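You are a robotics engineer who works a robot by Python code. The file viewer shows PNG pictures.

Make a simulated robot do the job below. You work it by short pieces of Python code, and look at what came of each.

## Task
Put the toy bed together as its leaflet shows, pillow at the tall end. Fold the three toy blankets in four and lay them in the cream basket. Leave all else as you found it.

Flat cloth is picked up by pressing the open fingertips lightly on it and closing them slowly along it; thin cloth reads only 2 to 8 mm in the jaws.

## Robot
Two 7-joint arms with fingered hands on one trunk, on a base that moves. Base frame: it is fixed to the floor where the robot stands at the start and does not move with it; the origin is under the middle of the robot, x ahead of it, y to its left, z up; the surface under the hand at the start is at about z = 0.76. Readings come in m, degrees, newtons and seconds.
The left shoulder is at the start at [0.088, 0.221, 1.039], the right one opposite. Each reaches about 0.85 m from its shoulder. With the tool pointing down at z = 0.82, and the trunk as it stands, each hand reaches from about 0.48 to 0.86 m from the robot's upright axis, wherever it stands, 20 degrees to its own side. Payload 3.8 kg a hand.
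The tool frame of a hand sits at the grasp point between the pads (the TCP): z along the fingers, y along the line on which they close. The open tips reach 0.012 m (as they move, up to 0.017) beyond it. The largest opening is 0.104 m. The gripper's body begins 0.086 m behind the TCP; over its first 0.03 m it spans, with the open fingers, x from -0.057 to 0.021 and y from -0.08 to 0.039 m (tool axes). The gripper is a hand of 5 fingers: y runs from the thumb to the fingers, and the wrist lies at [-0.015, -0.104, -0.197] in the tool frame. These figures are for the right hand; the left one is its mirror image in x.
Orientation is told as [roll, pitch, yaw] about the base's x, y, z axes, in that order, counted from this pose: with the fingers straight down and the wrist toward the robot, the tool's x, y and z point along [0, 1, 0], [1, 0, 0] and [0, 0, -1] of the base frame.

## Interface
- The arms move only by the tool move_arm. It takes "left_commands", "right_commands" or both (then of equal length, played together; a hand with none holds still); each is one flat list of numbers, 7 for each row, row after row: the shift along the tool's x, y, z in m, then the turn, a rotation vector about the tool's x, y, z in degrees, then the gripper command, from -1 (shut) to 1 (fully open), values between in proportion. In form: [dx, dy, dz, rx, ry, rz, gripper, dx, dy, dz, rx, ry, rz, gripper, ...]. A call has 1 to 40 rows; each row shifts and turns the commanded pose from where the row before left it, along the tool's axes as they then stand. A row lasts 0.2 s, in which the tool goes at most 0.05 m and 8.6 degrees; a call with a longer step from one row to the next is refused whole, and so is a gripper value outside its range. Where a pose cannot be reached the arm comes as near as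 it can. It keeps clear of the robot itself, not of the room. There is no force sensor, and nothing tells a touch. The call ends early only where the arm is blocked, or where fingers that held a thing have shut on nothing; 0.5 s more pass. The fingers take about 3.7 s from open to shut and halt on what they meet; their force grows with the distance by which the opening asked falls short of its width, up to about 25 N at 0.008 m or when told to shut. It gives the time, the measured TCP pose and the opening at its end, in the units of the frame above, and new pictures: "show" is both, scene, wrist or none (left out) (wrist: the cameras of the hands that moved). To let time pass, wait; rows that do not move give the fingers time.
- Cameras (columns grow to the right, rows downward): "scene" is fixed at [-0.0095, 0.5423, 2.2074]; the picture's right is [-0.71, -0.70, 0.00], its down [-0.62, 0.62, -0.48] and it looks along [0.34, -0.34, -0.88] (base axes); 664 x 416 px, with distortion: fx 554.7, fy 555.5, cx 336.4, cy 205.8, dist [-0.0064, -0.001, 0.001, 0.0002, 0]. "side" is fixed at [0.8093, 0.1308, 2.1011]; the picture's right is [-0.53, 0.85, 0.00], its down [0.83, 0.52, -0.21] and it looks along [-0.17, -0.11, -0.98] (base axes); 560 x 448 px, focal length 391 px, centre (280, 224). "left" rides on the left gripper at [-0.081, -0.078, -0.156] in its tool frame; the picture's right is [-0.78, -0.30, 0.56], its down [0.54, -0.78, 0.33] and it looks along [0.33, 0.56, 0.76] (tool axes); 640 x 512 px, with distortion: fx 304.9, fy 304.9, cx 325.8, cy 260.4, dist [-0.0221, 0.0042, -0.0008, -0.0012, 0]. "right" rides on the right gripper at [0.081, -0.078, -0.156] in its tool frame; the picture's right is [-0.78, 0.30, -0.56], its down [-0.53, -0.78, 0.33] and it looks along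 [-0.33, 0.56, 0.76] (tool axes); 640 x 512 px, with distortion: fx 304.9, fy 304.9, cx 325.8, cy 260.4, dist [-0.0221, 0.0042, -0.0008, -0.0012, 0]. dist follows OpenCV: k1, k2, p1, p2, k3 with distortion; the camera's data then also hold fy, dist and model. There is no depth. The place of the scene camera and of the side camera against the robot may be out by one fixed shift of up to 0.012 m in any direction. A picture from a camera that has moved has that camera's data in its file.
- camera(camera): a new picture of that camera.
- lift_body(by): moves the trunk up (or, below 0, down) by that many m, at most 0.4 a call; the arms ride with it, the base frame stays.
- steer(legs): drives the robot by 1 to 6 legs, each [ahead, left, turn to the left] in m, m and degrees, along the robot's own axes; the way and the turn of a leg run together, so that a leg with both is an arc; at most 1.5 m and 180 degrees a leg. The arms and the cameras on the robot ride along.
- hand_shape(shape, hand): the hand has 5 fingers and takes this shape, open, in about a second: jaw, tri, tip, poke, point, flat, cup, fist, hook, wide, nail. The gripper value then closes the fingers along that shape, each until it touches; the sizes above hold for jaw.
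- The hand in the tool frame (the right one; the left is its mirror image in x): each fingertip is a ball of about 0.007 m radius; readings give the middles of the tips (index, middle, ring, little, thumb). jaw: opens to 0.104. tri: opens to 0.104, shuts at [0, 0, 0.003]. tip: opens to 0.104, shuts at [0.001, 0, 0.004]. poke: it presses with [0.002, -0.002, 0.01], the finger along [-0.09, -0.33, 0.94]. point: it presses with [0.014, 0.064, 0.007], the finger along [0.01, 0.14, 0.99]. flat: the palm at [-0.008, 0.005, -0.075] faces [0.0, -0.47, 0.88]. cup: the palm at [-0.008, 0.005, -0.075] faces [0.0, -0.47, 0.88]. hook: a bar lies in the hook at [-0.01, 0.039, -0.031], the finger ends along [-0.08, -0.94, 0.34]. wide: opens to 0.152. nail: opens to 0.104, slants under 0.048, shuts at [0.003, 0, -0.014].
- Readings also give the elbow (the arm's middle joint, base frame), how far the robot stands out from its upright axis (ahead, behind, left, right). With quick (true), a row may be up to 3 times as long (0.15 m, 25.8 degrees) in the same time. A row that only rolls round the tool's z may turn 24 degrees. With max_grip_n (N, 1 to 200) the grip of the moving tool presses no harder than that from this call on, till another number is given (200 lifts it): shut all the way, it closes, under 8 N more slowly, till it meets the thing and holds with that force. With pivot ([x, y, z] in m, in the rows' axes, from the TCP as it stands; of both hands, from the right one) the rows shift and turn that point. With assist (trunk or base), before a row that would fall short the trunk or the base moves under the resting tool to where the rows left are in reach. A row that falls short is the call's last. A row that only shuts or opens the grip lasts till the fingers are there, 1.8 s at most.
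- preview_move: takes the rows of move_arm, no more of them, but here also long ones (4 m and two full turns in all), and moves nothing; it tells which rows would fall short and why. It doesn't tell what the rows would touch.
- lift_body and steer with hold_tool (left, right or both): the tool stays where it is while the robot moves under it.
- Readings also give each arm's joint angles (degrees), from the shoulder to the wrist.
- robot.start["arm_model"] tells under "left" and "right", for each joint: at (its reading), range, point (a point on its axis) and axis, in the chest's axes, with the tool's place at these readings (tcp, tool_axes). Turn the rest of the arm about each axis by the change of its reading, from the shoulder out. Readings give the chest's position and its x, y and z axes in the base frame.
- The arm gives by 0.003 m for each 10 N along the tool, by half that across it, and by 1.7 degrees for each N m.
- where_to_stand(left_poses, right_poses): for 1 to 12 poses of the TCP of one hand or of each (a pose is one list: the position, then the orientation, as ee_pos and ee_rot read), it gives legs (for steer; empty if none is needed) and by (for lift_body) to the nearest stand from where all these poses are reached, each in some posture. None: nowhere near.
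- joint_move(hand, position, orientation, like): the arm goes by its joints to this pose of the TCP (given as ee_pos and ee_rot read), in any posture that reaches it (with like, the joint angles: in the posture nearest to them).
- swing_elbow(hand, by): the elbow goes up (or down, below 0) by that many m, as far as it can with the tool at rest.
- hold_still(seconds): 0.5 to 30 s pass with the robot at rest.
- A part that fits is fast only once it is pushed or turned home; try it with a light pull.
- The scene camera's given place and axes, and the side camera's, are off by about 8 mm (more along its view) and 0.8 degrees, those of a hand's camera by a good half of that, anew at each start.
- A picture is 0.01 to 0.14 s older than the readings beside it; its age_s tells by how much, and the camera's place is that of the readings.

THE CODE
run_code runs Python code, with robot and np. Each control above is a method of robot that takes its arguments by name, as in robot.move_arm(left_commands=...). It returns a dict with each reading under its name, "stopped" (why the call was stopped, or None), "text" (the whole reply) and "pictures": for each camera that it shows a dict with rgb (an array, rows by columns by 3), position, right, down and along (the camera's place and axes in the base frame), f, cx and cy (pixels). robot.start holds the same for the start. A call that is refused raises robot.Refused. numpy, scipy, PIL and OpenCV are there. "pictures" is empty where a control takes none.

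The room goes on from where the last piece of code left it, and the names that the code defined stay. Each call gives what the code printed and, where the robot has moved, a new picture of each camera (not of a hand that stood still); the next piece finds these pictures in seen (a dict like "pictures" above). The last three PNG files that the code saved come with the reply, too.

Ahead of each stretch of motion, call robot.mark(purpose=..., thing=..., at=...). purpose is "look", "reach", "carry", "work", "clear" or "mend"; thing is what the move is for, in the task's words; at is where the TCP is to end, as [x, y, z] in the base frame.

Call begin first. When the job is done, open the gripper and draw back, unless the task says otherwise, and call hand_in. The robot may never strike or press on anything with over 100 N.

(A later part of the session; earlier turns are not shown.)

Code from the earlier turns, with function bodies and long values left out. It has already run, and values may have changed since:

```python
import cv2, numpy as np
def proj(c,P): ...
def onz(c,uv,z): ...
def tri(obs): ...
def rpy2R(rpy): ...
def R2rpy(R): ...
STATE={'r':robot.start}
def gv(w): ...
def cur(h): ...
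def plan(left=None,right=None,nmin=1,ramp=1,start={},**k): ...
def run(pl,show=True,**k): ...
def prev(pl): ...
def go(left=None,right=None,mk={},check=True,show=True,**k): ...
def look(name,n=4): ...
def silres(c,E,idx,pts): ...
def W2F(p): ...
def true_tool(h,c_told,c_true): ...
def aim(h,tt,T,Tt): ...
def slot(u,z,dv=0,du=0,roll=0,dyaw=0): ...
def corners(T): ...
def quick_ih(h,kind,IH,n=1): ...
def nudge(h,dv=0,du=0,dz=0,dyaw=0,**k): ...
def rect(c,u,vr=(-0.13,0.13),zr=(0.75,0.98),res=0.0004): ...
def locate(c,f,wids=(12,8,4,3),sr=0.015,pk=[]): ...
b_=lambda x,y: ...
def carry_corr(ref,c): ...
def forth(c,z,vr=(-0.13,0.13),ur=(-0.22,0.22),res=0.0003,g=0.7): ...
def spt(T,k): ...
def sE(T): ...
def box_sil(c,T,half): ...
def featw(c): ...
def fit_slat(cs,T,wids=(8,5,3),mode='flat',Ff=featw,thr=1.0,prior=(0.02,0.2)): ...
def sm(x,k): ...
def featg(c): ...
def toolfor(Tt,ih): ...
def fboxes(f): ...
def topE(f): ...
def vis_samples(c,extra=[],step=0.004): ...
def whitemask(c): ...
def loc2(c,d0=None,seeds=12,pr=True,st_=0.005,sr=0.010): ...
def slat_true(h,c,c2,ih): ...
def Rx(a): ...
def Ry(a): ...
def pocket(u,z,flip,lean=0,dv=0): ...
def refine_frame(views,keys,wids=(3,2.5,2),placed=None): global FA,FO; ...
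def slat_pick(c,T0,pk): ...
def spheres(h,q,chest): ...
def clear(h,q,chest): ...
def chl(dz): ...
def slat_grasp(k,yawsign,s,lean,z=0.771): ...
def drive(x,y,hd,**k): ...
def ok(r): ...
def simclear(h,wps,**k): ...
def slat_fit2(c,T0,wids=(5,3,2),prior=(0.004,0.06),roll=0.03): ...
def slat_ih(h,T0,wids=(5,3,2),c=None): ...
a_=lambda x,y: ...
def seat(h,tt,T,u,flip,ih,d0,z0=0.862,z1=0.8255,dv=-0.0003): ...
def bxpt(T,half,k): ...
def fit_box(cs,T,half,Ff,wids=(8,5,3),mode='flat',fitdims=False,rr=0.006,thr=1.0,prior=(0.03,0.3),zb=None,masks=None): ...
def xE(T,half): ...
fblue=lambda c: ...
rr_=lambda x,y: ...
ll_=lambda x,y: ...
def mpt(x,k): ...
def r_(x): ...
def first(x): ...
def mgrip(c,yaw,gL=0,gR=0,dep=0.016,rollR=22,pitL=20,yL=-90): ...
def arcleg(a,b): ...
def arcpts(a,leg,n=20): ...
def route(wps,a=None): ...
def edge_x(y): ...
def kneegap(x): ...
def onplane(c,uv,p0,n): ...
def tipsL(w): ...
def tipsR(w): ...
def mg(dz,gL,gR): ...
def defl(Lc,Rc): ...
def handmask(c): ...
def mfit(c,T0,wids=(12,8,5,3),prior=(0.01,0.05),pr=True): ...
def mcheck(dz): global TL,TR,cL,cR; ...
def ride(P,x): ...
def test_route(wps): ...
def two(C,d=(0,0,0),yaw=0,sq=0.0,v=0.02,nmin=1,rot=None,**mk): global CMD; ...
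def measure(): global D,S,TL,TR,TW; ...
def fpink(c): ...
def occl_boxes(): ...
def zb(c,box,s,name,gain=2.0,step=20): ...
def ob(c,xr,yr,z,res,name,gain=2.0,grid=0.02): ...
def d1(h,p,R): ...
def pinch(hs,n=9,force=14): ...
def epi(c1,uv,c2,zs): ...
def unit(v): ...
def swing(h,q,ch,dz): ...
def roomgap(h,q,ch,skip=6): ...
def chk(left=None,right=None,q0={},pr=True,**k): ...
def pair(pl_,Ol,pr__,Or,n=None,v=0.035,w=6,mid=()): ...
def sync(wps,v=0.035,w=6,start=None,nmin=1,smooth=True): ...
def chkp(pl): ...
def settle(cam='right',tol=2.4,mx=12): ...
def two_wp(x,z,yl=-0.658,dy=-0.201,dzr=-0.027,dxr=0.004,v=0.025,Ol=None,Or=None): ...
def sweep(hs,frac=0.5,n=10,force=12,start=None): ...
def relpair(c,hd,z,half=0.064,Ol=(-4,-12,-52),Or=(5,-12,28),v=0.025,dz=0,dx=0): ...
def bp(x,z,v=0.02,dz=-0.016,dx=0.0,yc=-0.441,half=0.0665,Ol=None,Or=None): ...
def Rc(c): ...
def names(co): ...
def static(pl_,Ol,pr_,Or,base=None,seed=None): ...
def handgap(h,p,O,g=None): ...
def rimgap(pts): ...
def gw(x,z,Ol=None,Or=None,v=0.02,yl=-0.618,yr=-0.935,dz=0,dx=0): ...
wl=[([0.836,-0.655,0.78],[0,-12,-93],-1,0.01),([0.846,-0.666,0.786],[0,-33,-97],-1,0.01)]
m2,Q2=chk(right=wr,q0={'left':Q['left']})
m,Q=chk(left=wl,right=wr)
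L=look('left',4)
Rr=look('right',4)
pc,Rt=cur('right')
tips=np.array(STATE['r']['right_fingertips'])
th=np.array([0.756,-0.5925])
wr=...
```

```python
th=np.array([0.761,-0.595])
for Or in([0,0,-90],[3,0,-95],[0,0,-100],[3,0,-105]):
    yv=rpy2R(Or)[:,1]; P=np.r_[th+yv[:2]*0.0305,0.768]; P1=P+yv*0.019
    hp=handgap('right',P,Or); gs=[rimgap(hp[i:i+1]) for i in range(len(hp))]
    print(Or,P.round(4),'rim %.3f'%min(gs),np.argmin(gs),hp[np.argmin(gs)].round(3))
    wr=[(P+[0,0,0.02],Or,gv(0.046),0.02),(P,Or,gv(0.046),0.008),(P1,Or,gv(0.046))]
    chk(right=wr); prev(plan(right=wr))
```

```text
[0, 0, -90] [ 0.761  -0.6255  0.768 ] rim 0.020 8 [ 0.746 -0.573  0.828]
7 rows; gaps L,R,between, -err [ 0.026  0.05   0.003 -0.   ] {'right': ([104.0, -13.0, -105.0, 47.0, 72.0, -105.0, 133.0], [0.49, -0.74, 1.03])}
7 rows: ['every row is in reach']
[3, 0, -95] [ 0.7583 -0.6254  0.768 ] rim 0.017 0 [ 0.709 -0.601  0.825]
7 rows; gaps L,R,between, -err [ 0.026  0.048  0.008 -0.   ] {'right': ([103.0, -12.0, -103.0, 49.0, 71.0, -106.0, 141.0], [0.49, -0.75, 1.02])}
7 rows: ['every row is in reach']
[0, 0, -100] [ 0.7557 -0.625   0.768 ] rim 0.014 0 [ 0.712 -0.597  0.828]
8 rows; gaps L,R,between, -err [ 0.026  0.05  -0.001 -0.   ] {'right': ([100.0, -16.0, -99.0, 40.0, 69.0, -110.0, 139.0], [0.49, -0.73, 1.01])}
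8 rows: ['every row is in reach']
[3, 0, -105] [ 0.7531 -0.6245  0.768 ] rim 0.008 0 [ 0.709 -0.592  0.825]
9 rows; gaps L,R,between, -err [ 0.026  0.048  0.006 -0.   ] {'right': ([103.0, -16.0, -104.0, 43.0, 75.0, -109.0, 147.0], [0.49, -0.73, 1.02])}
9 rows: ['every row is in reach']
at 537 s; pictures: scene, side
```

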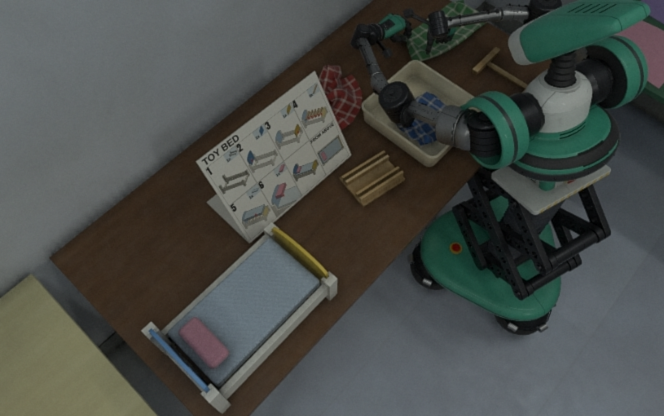

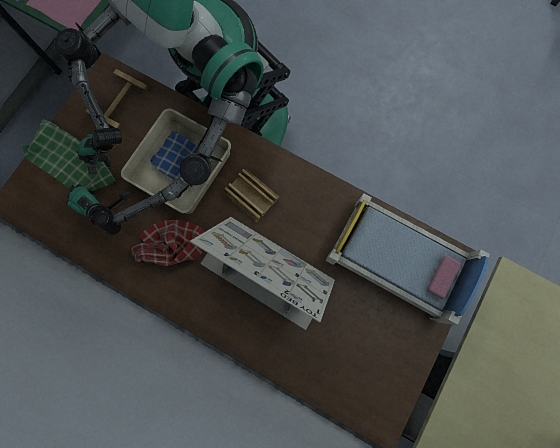

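```python
Or=[4,0,-88]; th=np.array([0.7592,-0.5935]); yv=rpy2R(Or)[:,1]; P=np.r_[th+yv[:2]*0.0305,0.768]
wr=[(P+[0,0,0.025],Or,gv(0.046),0.02),(P,Or,gv(0.046),0.008)]
m,Q=chk(right=wr); print(rimgap(handgap('right',P,Or)))
assert m[2]>0.008
r=go(right=wr,show=False); d1('right',P,rpy2R(Or))
Rr=look('right',3); zb(Rr,(160,180,440,440),3,'r0.png',gain=2.2,step=20)
L=look('left',3); zb(L,(260,120,640,400),2.6,'l0.png',gain=2.2,step=20)
```

```text
7 rows; gaps L,R,between, -err [ 0.026  0.048  0.012 -0.   ] {'right': ([104.0, -13.0, -105.0, 52.0, 70.0, -103.0, 138.0], [0.49, -0.74, 1.03])}
0.013105708449548309
7 rows: ['every row is in reach']
right dp [0.  0.1 1.5] dR [-0.2  0.2  0.1] w 0.0454 tips [[7.5, 30.3, 3.1], [0.2, -30.4, 3.7]]
at 540 s; pictures: scene, right, side, r0.png, l0.png
```

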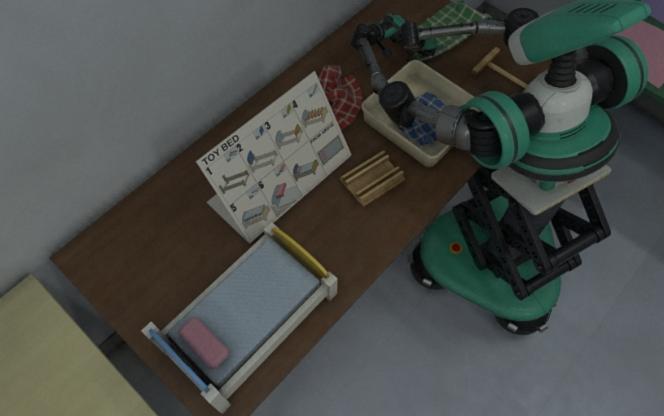

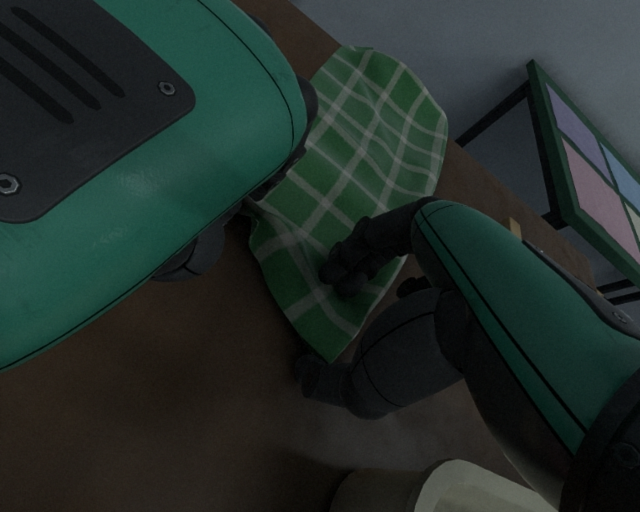

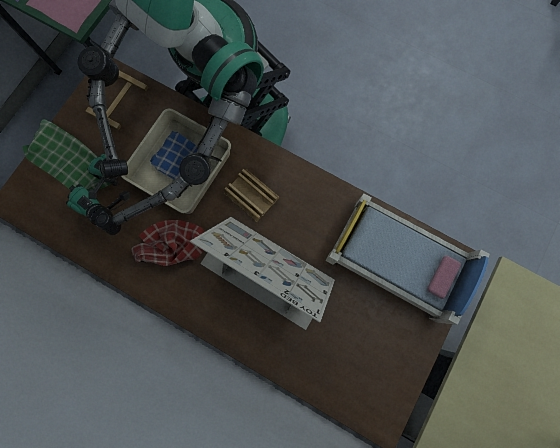

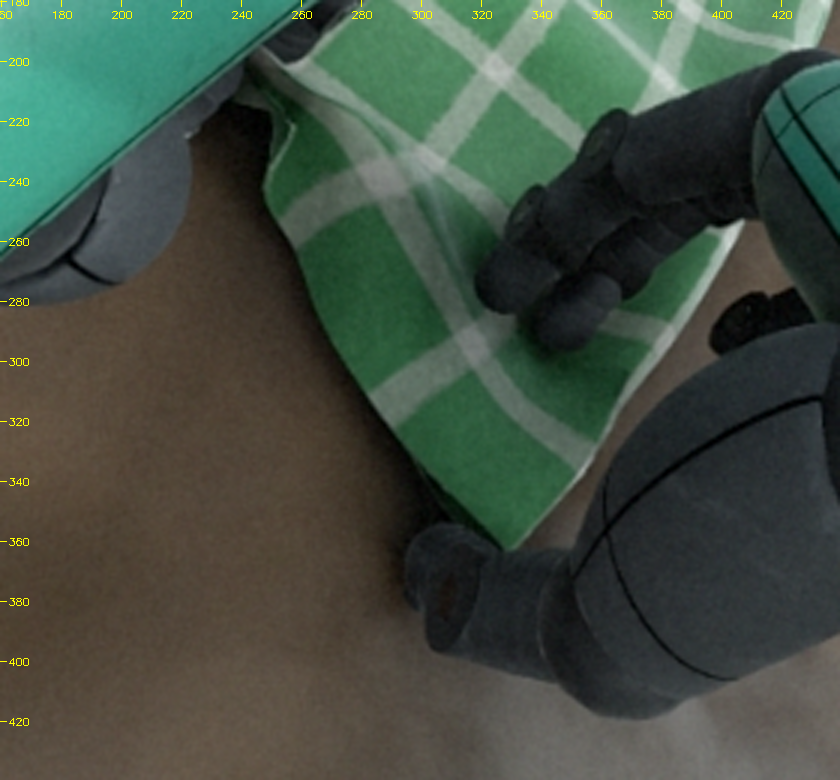

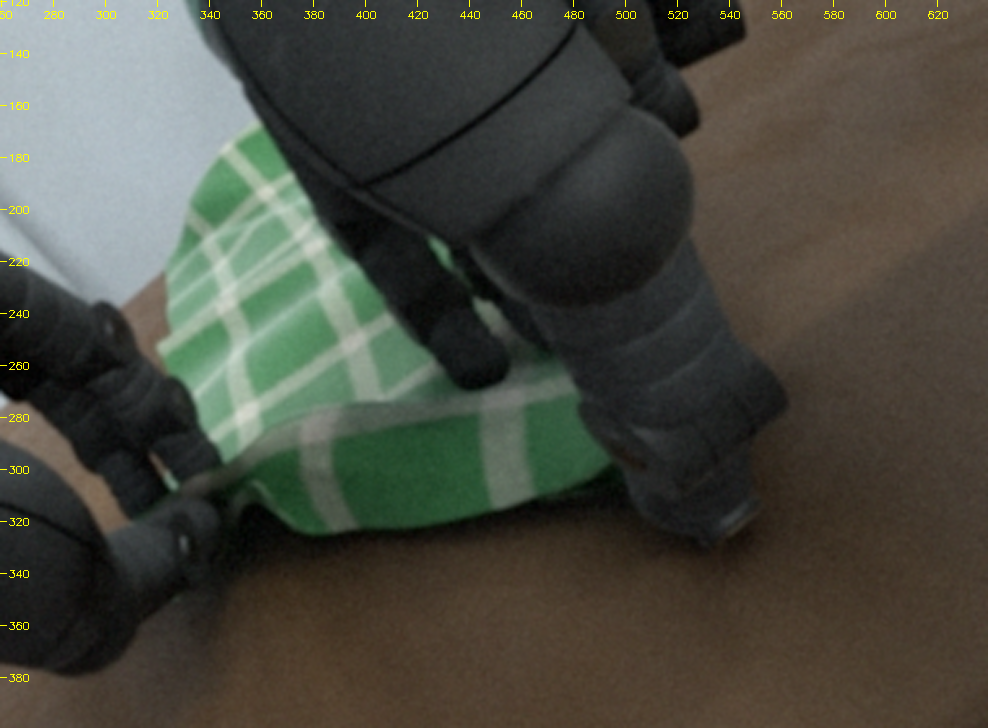

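```python
r=sweep('right',0.42,n=10,force=12); d1('right',P,rpy2R(Or))
Rr=look('right',3); zb(Rr,(160,180,440,440),3,'r0.png',gain=2.2,step=20)
L=look('left',3); zb(L,(260,120,640,400),2.6,'l0.png',gain=2.2,step=20)
print(cur('left')[0],cur('right')[0],np.linalg.norm(cur('left')[0]-cur('right')[0]),r['left_gripper_width'],r['right_gripper_width'])
```

```text
right dp [  0.4 -17.9   0.7] dR [-0.   0.2  0.2] w 0.0126 tips [[7.8, 9.8, 3.6], [1.5, -5.7, 0.3]]
[ 0.8461 -0.6658  0.7844] [ 0.7607 -0.6419  0.7687] 0.09006031312403916 0.0086 0.0126
at 546 s; pictures: scene, right, side, r0.png, l0.png
```

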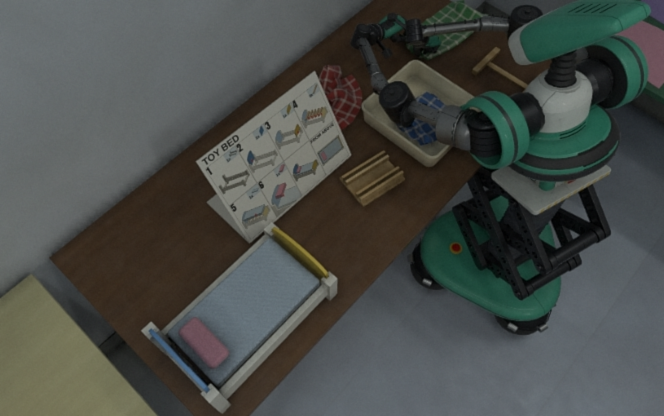

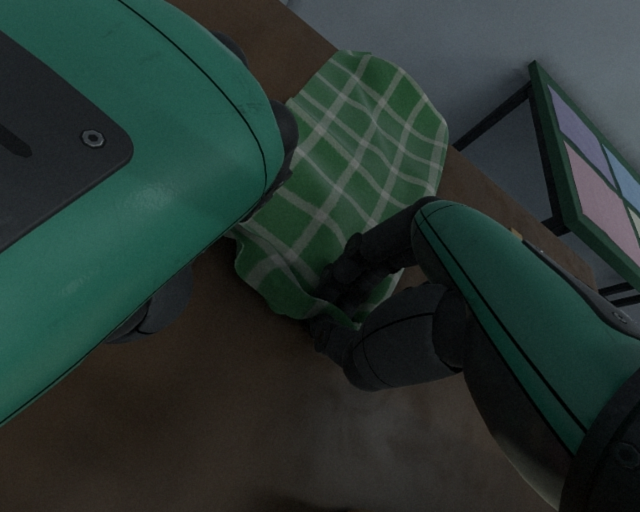

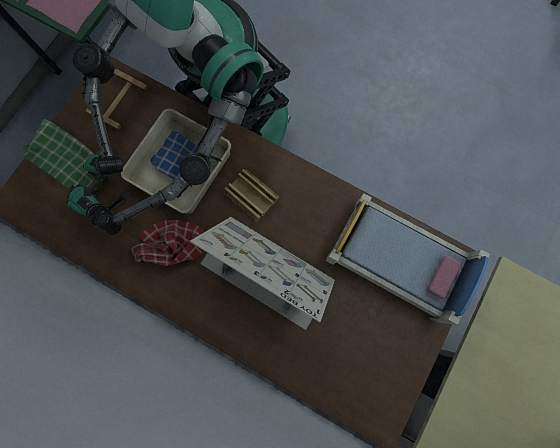

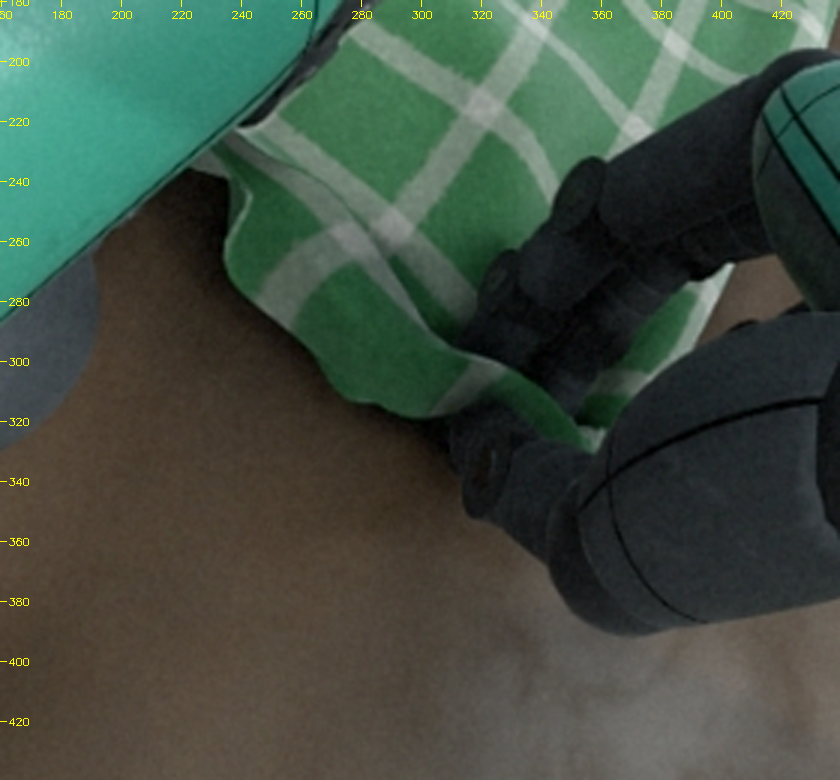

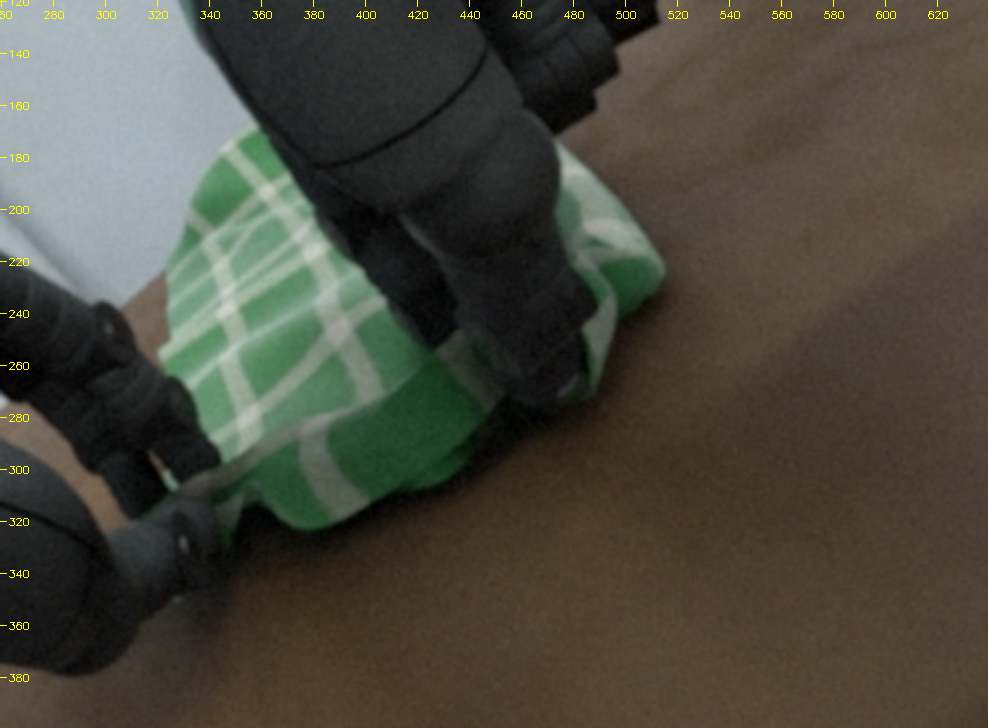

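```python
hf=0.047
wps=[relpair([0.795,-0.662],-97,0.84,hf,(0,-33,0),(7,-2,26),0.02,dz=0.006),relpair([0.755,-0.685],-72,0.97,hf,(-8,-30,-20),(10,-8,34),0.028),relpair([0.70,-0.685],-42,1.095,hf,(-10,-28,-30),(10,-20,32),0.028),relpair([0.66,-0.66],-15,1.19,hf,(-10,-28,-30),(10,-28,30),0.028)]
pl=sync(wps,w=5.5); m=chkp(pl); print(prev(pl))
print(min(rimgap(handgap('right',a[0],a[1])) for a in pl['right']).round(3))
```

```text
22 rows; gaps L,R,between, -err [ 0.026  0.049  0.015 -0.   ] {'left': ([112.0, 45.0, -47.0, 114.0, 79.0, -76.0, 42.0], [0.58, -0.21, 1.09]), 'right': ([128.0, 53.0, -66.0, 113.0, 89.0, -64.0, 42.0], [0.32, -1.02, 1.13])}
hand distance [0.0901 0.0954 0.094 ]
22 rows: ['every row is in reach']
True
0.023
at 546 s; pictures: scene, side
```

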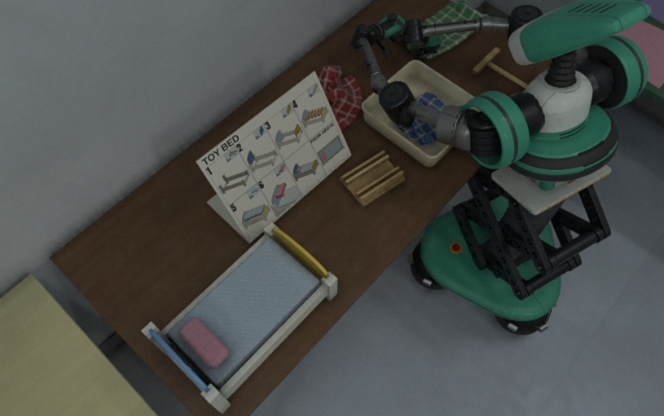

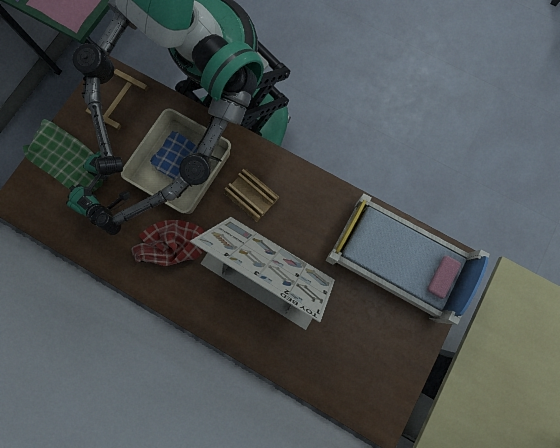

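```python
import inspect
print(type(pl), len(pl))
print(cur('left'), cur('right'))
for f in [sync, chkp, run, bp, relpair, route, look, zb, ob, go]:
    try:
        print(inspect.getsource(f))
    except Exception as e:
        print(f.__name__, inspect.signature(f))
c=look('side'); 
from PIL import Image
Image.fromarray(c['rgb']).resize((1120,896)).save('side0.png')
```

```text
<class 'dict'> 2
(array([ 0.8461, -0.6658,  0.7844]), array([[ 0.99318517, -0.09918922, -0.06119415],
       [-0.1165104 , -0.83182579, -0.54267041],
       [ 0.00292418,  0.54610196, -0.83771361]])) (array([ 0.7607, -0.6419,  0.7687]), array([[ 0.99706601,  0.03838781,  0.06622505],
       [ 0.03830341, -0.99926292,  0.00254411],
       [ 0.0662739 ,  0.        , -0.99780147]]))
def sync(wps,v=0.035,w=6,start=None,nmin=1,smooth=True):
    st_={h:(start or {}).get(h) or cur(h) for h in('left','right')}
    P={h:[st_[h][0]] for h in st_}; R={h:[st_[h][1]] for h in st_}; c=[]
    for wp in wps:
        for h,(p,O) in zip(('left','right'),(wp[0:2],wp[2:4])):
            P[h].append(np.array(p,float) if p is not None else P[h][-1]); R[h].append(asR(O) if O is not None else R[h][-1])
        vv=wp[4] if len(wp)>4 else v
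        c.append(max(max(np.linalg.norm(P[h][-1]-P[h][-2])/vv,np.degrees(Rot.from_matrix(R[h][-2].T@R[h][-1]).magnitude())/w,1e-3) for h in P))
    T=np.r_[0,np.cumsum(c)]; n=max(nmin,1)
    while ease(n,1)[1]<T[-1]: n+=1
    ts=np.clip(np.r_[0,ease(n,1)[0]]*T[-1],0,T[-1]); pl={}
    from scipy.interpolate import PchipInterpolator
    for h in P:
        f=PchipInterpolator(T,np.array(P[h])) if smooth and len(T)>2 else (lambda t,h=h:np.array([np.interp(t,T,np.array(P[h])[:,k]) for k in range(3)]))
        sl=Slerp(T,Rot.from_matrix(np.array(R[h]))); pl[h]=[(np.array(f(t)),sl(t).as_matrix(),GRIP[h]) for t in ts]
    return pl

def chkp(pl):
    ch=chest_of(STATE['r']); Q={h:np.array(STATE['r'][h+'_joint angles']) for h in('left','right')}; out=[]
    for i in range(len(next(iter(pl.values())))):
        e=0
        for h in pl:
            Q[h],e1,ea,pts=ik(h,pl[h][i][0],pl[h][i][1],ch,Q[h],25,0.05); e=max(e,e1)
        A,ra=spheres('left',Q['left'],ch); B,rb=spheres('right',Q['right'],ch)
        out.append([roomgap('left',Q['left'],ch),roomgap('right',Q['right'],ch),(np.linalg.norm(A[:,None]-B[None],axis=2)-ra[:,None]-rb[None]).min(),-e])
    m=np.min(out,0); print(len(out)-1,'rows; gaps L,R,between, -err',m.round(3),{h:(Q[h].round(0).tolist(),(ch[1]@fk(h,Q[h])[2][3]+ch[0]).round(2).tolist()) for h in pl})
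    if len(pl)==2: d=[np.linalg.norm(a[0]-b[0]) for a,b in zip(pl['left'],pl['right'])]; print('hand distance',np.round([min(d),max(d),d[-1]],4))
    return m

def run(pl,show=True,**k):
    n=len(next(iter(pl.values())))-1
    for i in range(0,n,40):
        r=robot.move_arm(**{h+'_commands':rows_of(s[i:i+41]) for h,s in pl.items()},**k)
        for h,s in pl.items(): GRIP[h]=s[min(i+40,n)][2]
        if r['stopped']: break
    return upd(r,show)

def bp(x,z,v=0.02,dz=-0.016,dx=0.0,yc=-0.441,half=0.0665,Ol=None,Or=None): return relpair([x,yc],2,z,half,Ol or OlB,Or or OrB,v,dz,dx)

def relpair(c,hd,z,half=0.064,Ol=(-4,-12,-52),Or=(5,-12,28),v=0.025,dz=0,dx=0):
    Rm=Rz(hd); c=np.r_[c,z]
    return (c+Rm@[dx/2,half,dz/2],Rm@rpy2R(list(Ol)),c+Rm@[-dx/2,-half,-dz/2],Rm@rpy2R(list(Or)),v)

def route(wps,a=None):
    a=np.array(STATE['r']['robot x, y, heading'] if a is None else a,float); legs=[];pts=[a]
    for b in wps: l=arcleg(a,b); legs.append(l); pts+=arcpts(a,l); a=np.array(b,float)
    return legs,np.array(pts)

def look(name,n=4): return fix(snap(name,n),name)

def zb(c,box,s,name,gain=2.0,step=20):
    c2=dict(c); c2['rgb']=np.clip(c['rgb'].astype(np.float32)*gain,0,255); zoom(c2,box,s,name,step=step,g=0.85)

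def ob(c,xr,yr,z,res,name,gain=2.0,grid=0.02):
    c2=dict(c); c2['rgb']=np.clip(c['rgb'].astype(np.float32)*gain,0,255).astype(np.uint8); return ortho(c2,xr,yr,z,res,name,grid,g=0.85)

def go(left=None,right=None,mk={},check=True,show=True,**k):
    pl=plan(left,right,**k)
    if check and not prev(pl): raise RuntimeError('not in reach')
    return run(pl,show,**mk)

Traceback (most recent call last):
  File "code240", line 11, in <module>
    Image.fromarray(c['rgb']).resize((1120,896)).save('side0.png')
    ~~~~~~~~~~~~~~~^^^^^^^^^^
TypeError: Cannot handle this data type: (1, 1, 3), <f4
at 546 s; pictures: none, as the robot has not moved
```

```python
chkp(pl)
for i,(a,b) in enumerate(zip(pl['left'],pl['right'])):
    if i%2==0: print(i,a[0].round(3),np.round(R2rpy(a[1])),b[0].round(3),np.round(R2rpy(b[1])),a[2],b[2])
Image.fromarray(np.clip(c['rgb']*1.5,0,255).astype(np.uint8)).resize((1120,896)).save('side0.png')
print(STATE['r']['text'])
```

```text
22 rows; gaps L,R,between, -err [ 0.026  0.049  0.015 -0.   ] {'left': ([112.0, 45.0, -47.0, 114.0, 79.0, -76.0, 42.0], [0.58, -0.21, 1.09]), 'right': ([128.0, 53.0, -66.0, 113.0, 89.0, -64.0, 42.0], [0.32, -1.02, 1.13])}
hand distance [0.0901 0.0954 0.094 ]
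0 [ 0.846 -0.666  0.784] [  0. -33. -97.] [ 0.761 -0.642  0.769] [  4.   0. -88.] -1 -1
2 [ 0.845 -0.667  0.807] [  0. -33. -97.] [ 0.756 -0.647  0.796] [  5.  -1. -81.] -1 -1
4 [ 0.842 -0.668  0.84 ] [  0. -33. -97.] [ 0.749 -0.655  0.833] [  7.  -2. -72.] -1 -1
6 [ 0.835 -0.669  0.876] [ -2. -32. -96.] [ 0.74  -0.667  0.873] [  8.  -3. -62.] -1 -1
8 [ 0.821 -0.67   0.916] [ -5. -31. -94.] [ 0.727 -0.683  0.915] [  9.  -5. -51.] -1 -1
10 [ 0.805 -0.67   0.957] [ -7. -30. -92.] [ 0.714 -0.696  0.957] [ 10.  -7. -41.] -1 -1
12 [ 0.786 -0.669  1.   ] [ -9. -30. -87.] [ 0.7   -0.706  1.   ] [ 11. -11. -31.] -1 -1
14 [ 0.762 -0.662  1.044] [ -9. -29. -80.] [ 0.685 -0.715  1.044] [ 11. -15. -22.] -1 -1
16 [ 0.736 -0.652  1.087] [-10. -28. -73.] [ 0.671 -0.72   1.087] [ 10. -19. -12.] -1 -1
18 [ 0.713 -0.641  1.127] [-10. -28. -63.] [ 0.661 -0.719  1.127] [ 10. -23.  -2.] -1 -1
20 [ 0.689 -0.627  1.164] [-10. -28. -53.] [ 0.652 -0.713  1.164] [ 10. -26.   7.] -1 -1
22 [ 0.672 -0.615  1.19 ] [-10. -28. -45.] [ 0.648 -0.705  1.19 ] [ 10. -28.  15.] -1 -1
time: 545.7
left_ee_pos: [0.8461, -0.6658, 0.7844]
left_ee_rot: [0.2, -33.1, -96.8]
left_gripper_width: 0.0086
left_shape: tri
left_fingertips: [[-0.0077, 0.0099, 0.0033], [0.0083, 0.0094, 0.0021], [0.0253, -0.0032, -0.0649], [0.037, -0.0046, -0.0712], [-0.0017, -0.0068, 0.001]]
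left_joint angles: [81.7, 21.7, -64.4, 41.8, 134.2, -64.2, -87.3]
left_elbow: [0.593, -0.3251, 0.9411]
right_ee_pos: [0.7607, -0.6419, 0.7687]
right_ee_rot: [3.8, 0.0, -87.8]
right_gripper_width: 0.0126
right_shape: tri
right_fingertips: [[0.0078, 0.0098, 0.0036], [-0.009, 0.0105, 0.0023], [-0.0255, -0.0049, -0.0652], [-0.0369, -0.0056, -0.0701], [0.0015, -0.0057, 0.0003]]
right_joint angles: [97.3, -8.8, -92.5, 54.9, 55.5, -108.7, 134.6]
right_elbow: [0.4921, -0.765, 1.0011]
right joints allow a turn about the tool's z of: [20.0, -210.0]
trunk travel left (down, up): [-0.133, 0.323]
robot x, y, heading: [0.1781, -0.5282, -15.4]
stands out: [0.74, 0.34, 0.38, 0.33]
chest position: [0.2229, -0.5389, 1.0533]
chest axes: [[0.9291, -0.2544, -0.2684], [0.264, 0.9645, -0.0001], [0.2589, -0.0708, 0.9633]]
at 546 s; pictures: side0.png
```

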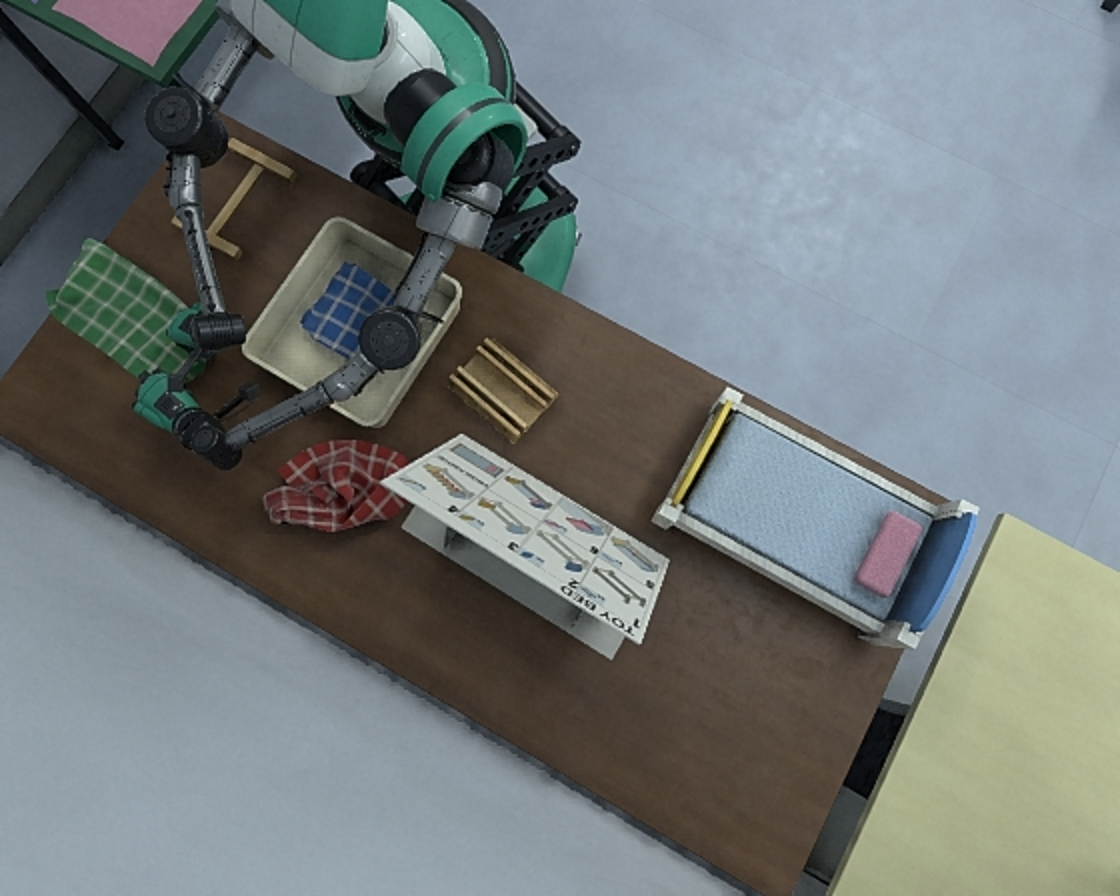

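```python
robot.mark(purpose='carry',thing='green toy blanket',at=[0.66,-0.66,1.19])
r=run(pl)
cs=look('side'); zb(cs,(20,80,200,260),5,'a.png',gain=1.6)
cc=look('scene'); 
print(proj(cc,np.array([0.66,-0.66,1.0])))
zb(cc,(430,20,660,220),4,'b.png',gain=1.6)
```

```text
t 551.2 stopped: None base [0.1782, -0.5282, -15.4] chest [0.2232, -0.539, 1.053]
  left [0.6731, -0.615, 1.1909] [-10.4, -28.2, -44.7] w 0.0058 q [141.7, 54.6, -81.5, 113.5, 93.5, -56.4, 43.6] elb [0.525, -0.1626, 1.16]
  right [0.6467, -0.7044, 1.1895] [9.7, -28.2, 15.1] w 0.0086 q [124.9, 51.9, -62.2, 113.9, 86.9, -65.8, 42.2] elb [0.3231, -1.0171, 1.122]
   ["left joints allow a turn about the tool's z of: [140.0, -170.0]", "right joints allow a turn about the tool's z of: [170.0, -140.0]"]
[[458.13978419  15.34197763]]
at 552 s; pictures: scene, right, left, side, a.png, b.png
```

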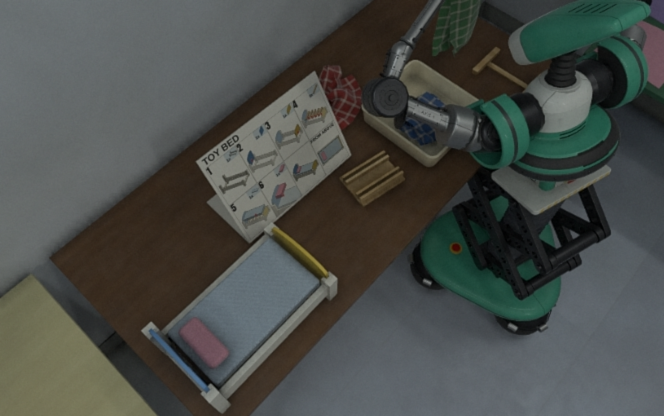

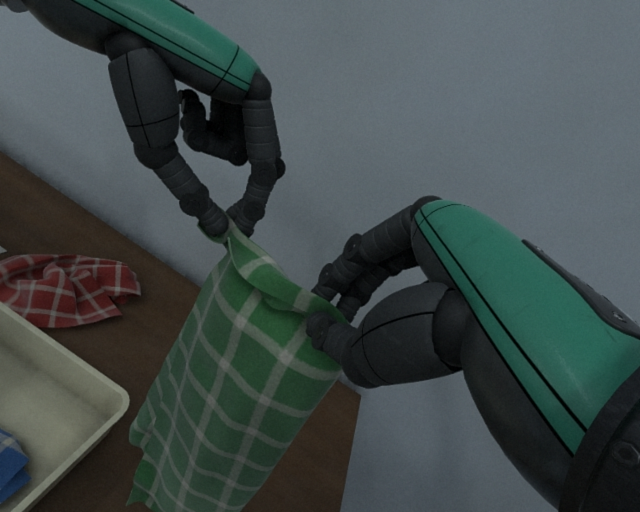

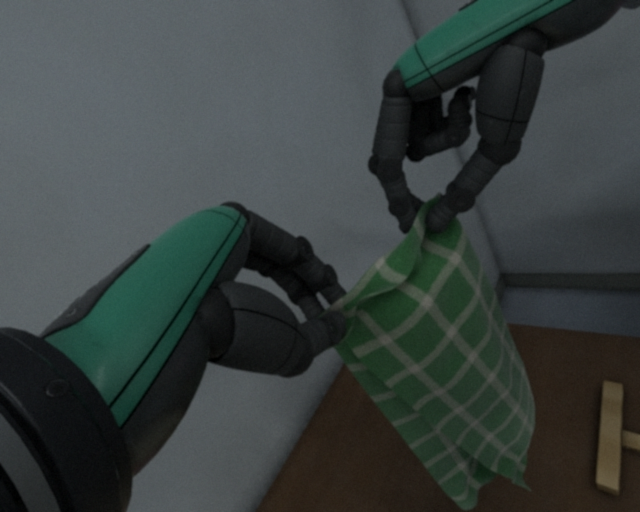

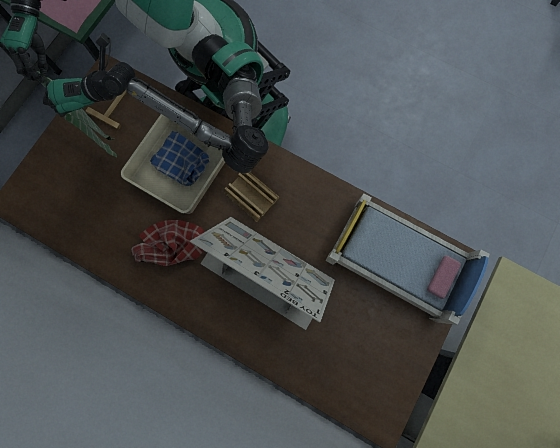

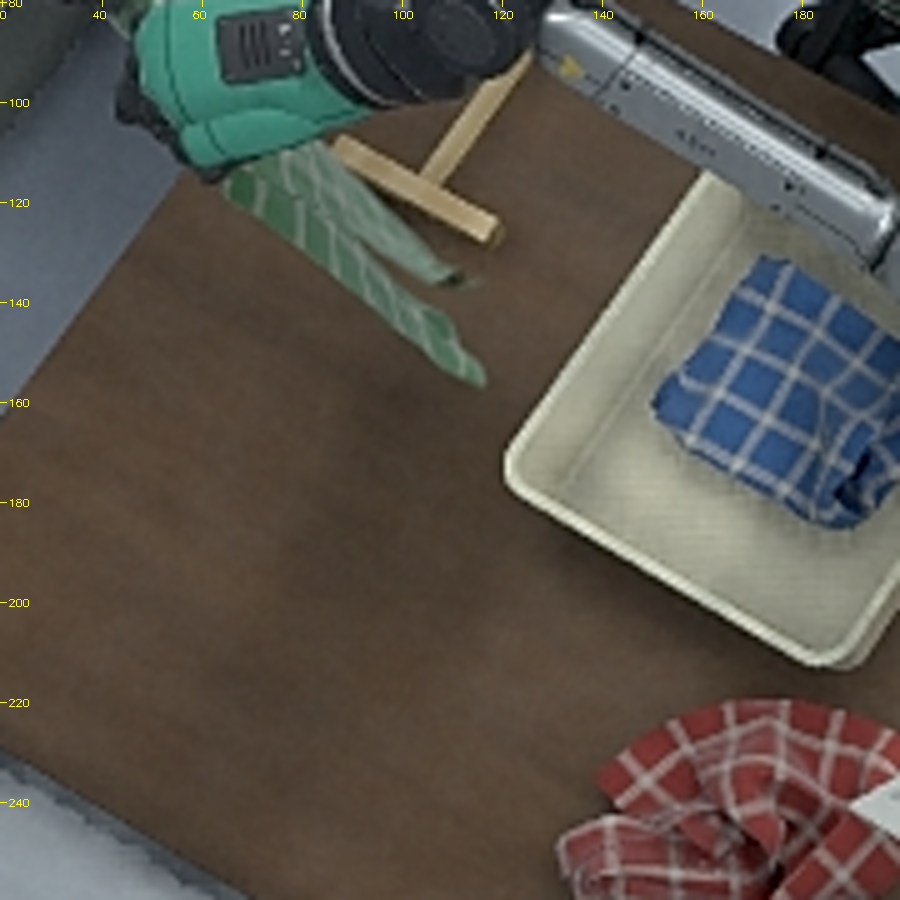

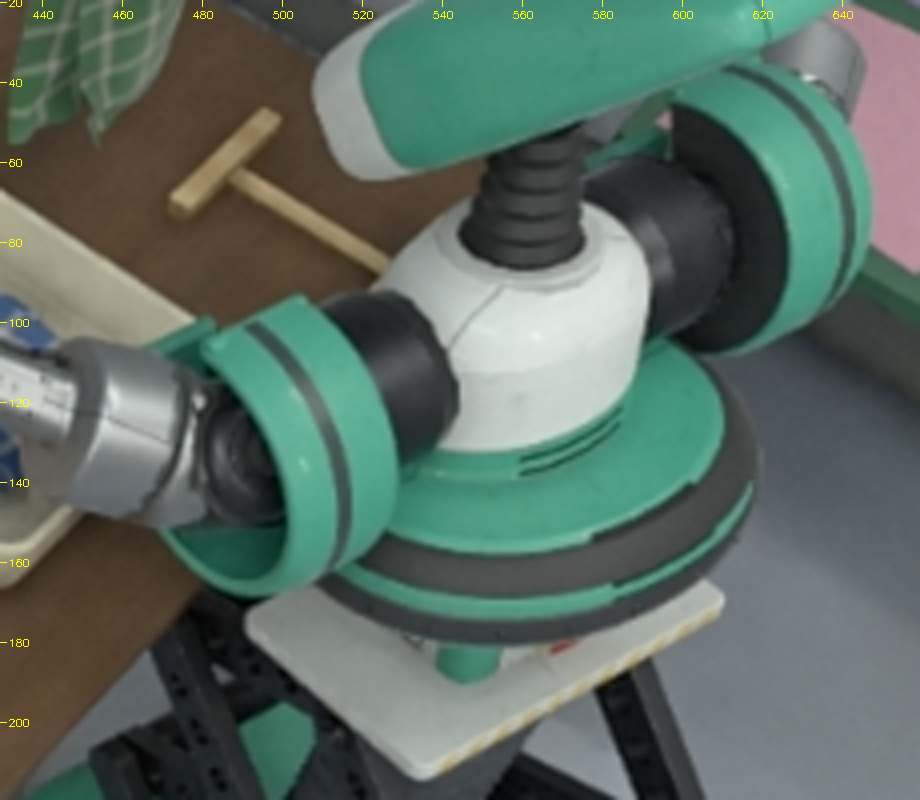

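```python
cl=look('left',6); cr=look('right',6); cc=look('scene',6); cs=look('side',6)
zb(cl,(320,180,560,512),3,'a.png',gain=2.2)
zb(cr,(110,200,370,512),3,'b.png',gain=2.2)
zb(cc,(410,0,510,80),9,'c.png',gain=2.0,step=10)
```

```text
at 554 s; pictures: a.png, b.png, c.png
```

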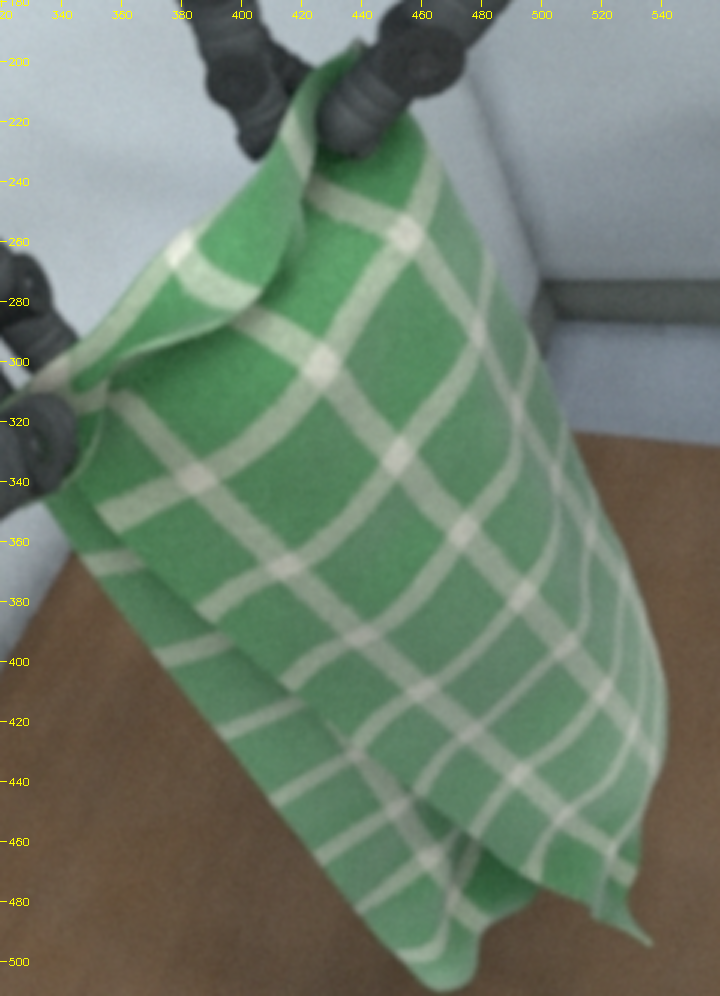

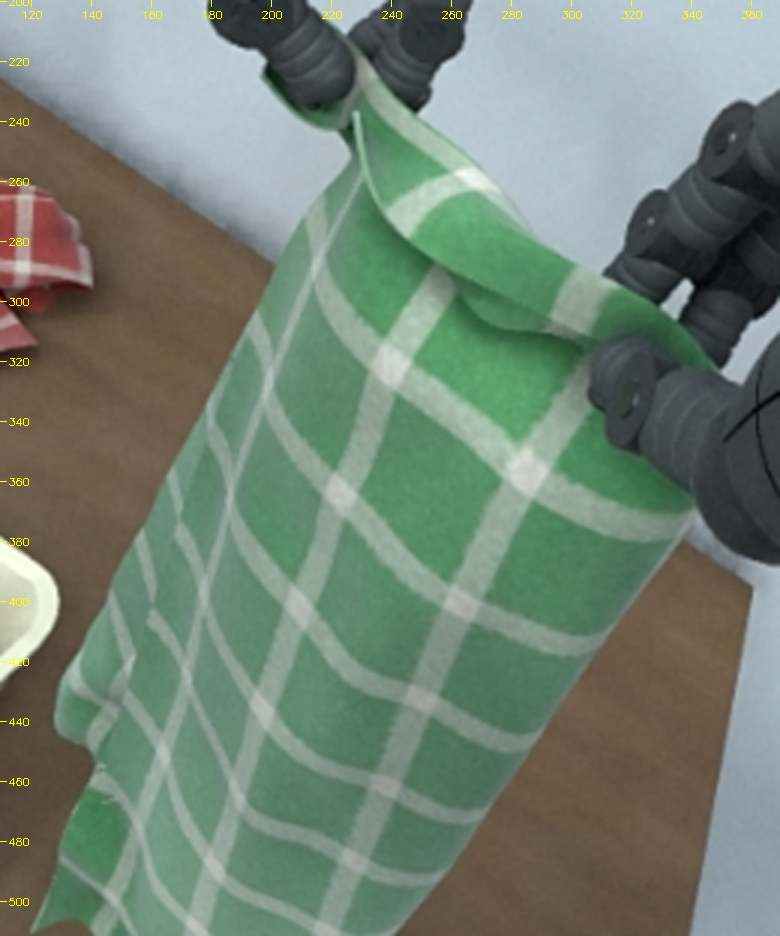

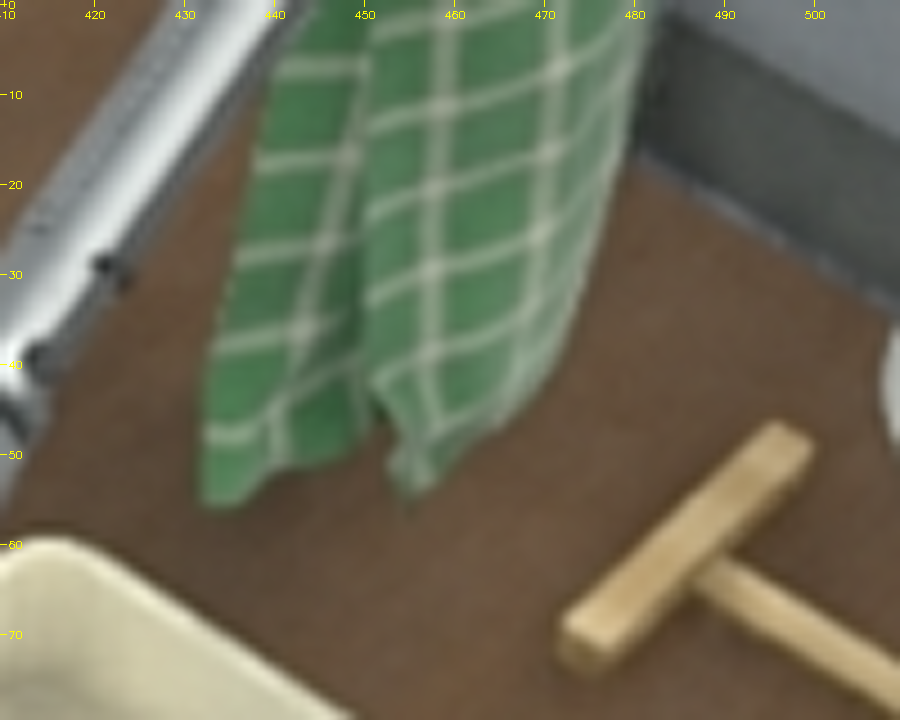

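```python
zb(cs,(50,100,140,170),10,'a.png',gain=1.6,step=10)
zb(cl,(430,420,560,512),7,'b.png',gain=2.2,step=10)
zb(cr,(110,400,230,512),7,'c.png',gain=2.2,step=10)
```

```text
at 554 s; pictures: a.png, b.png, c.png
```

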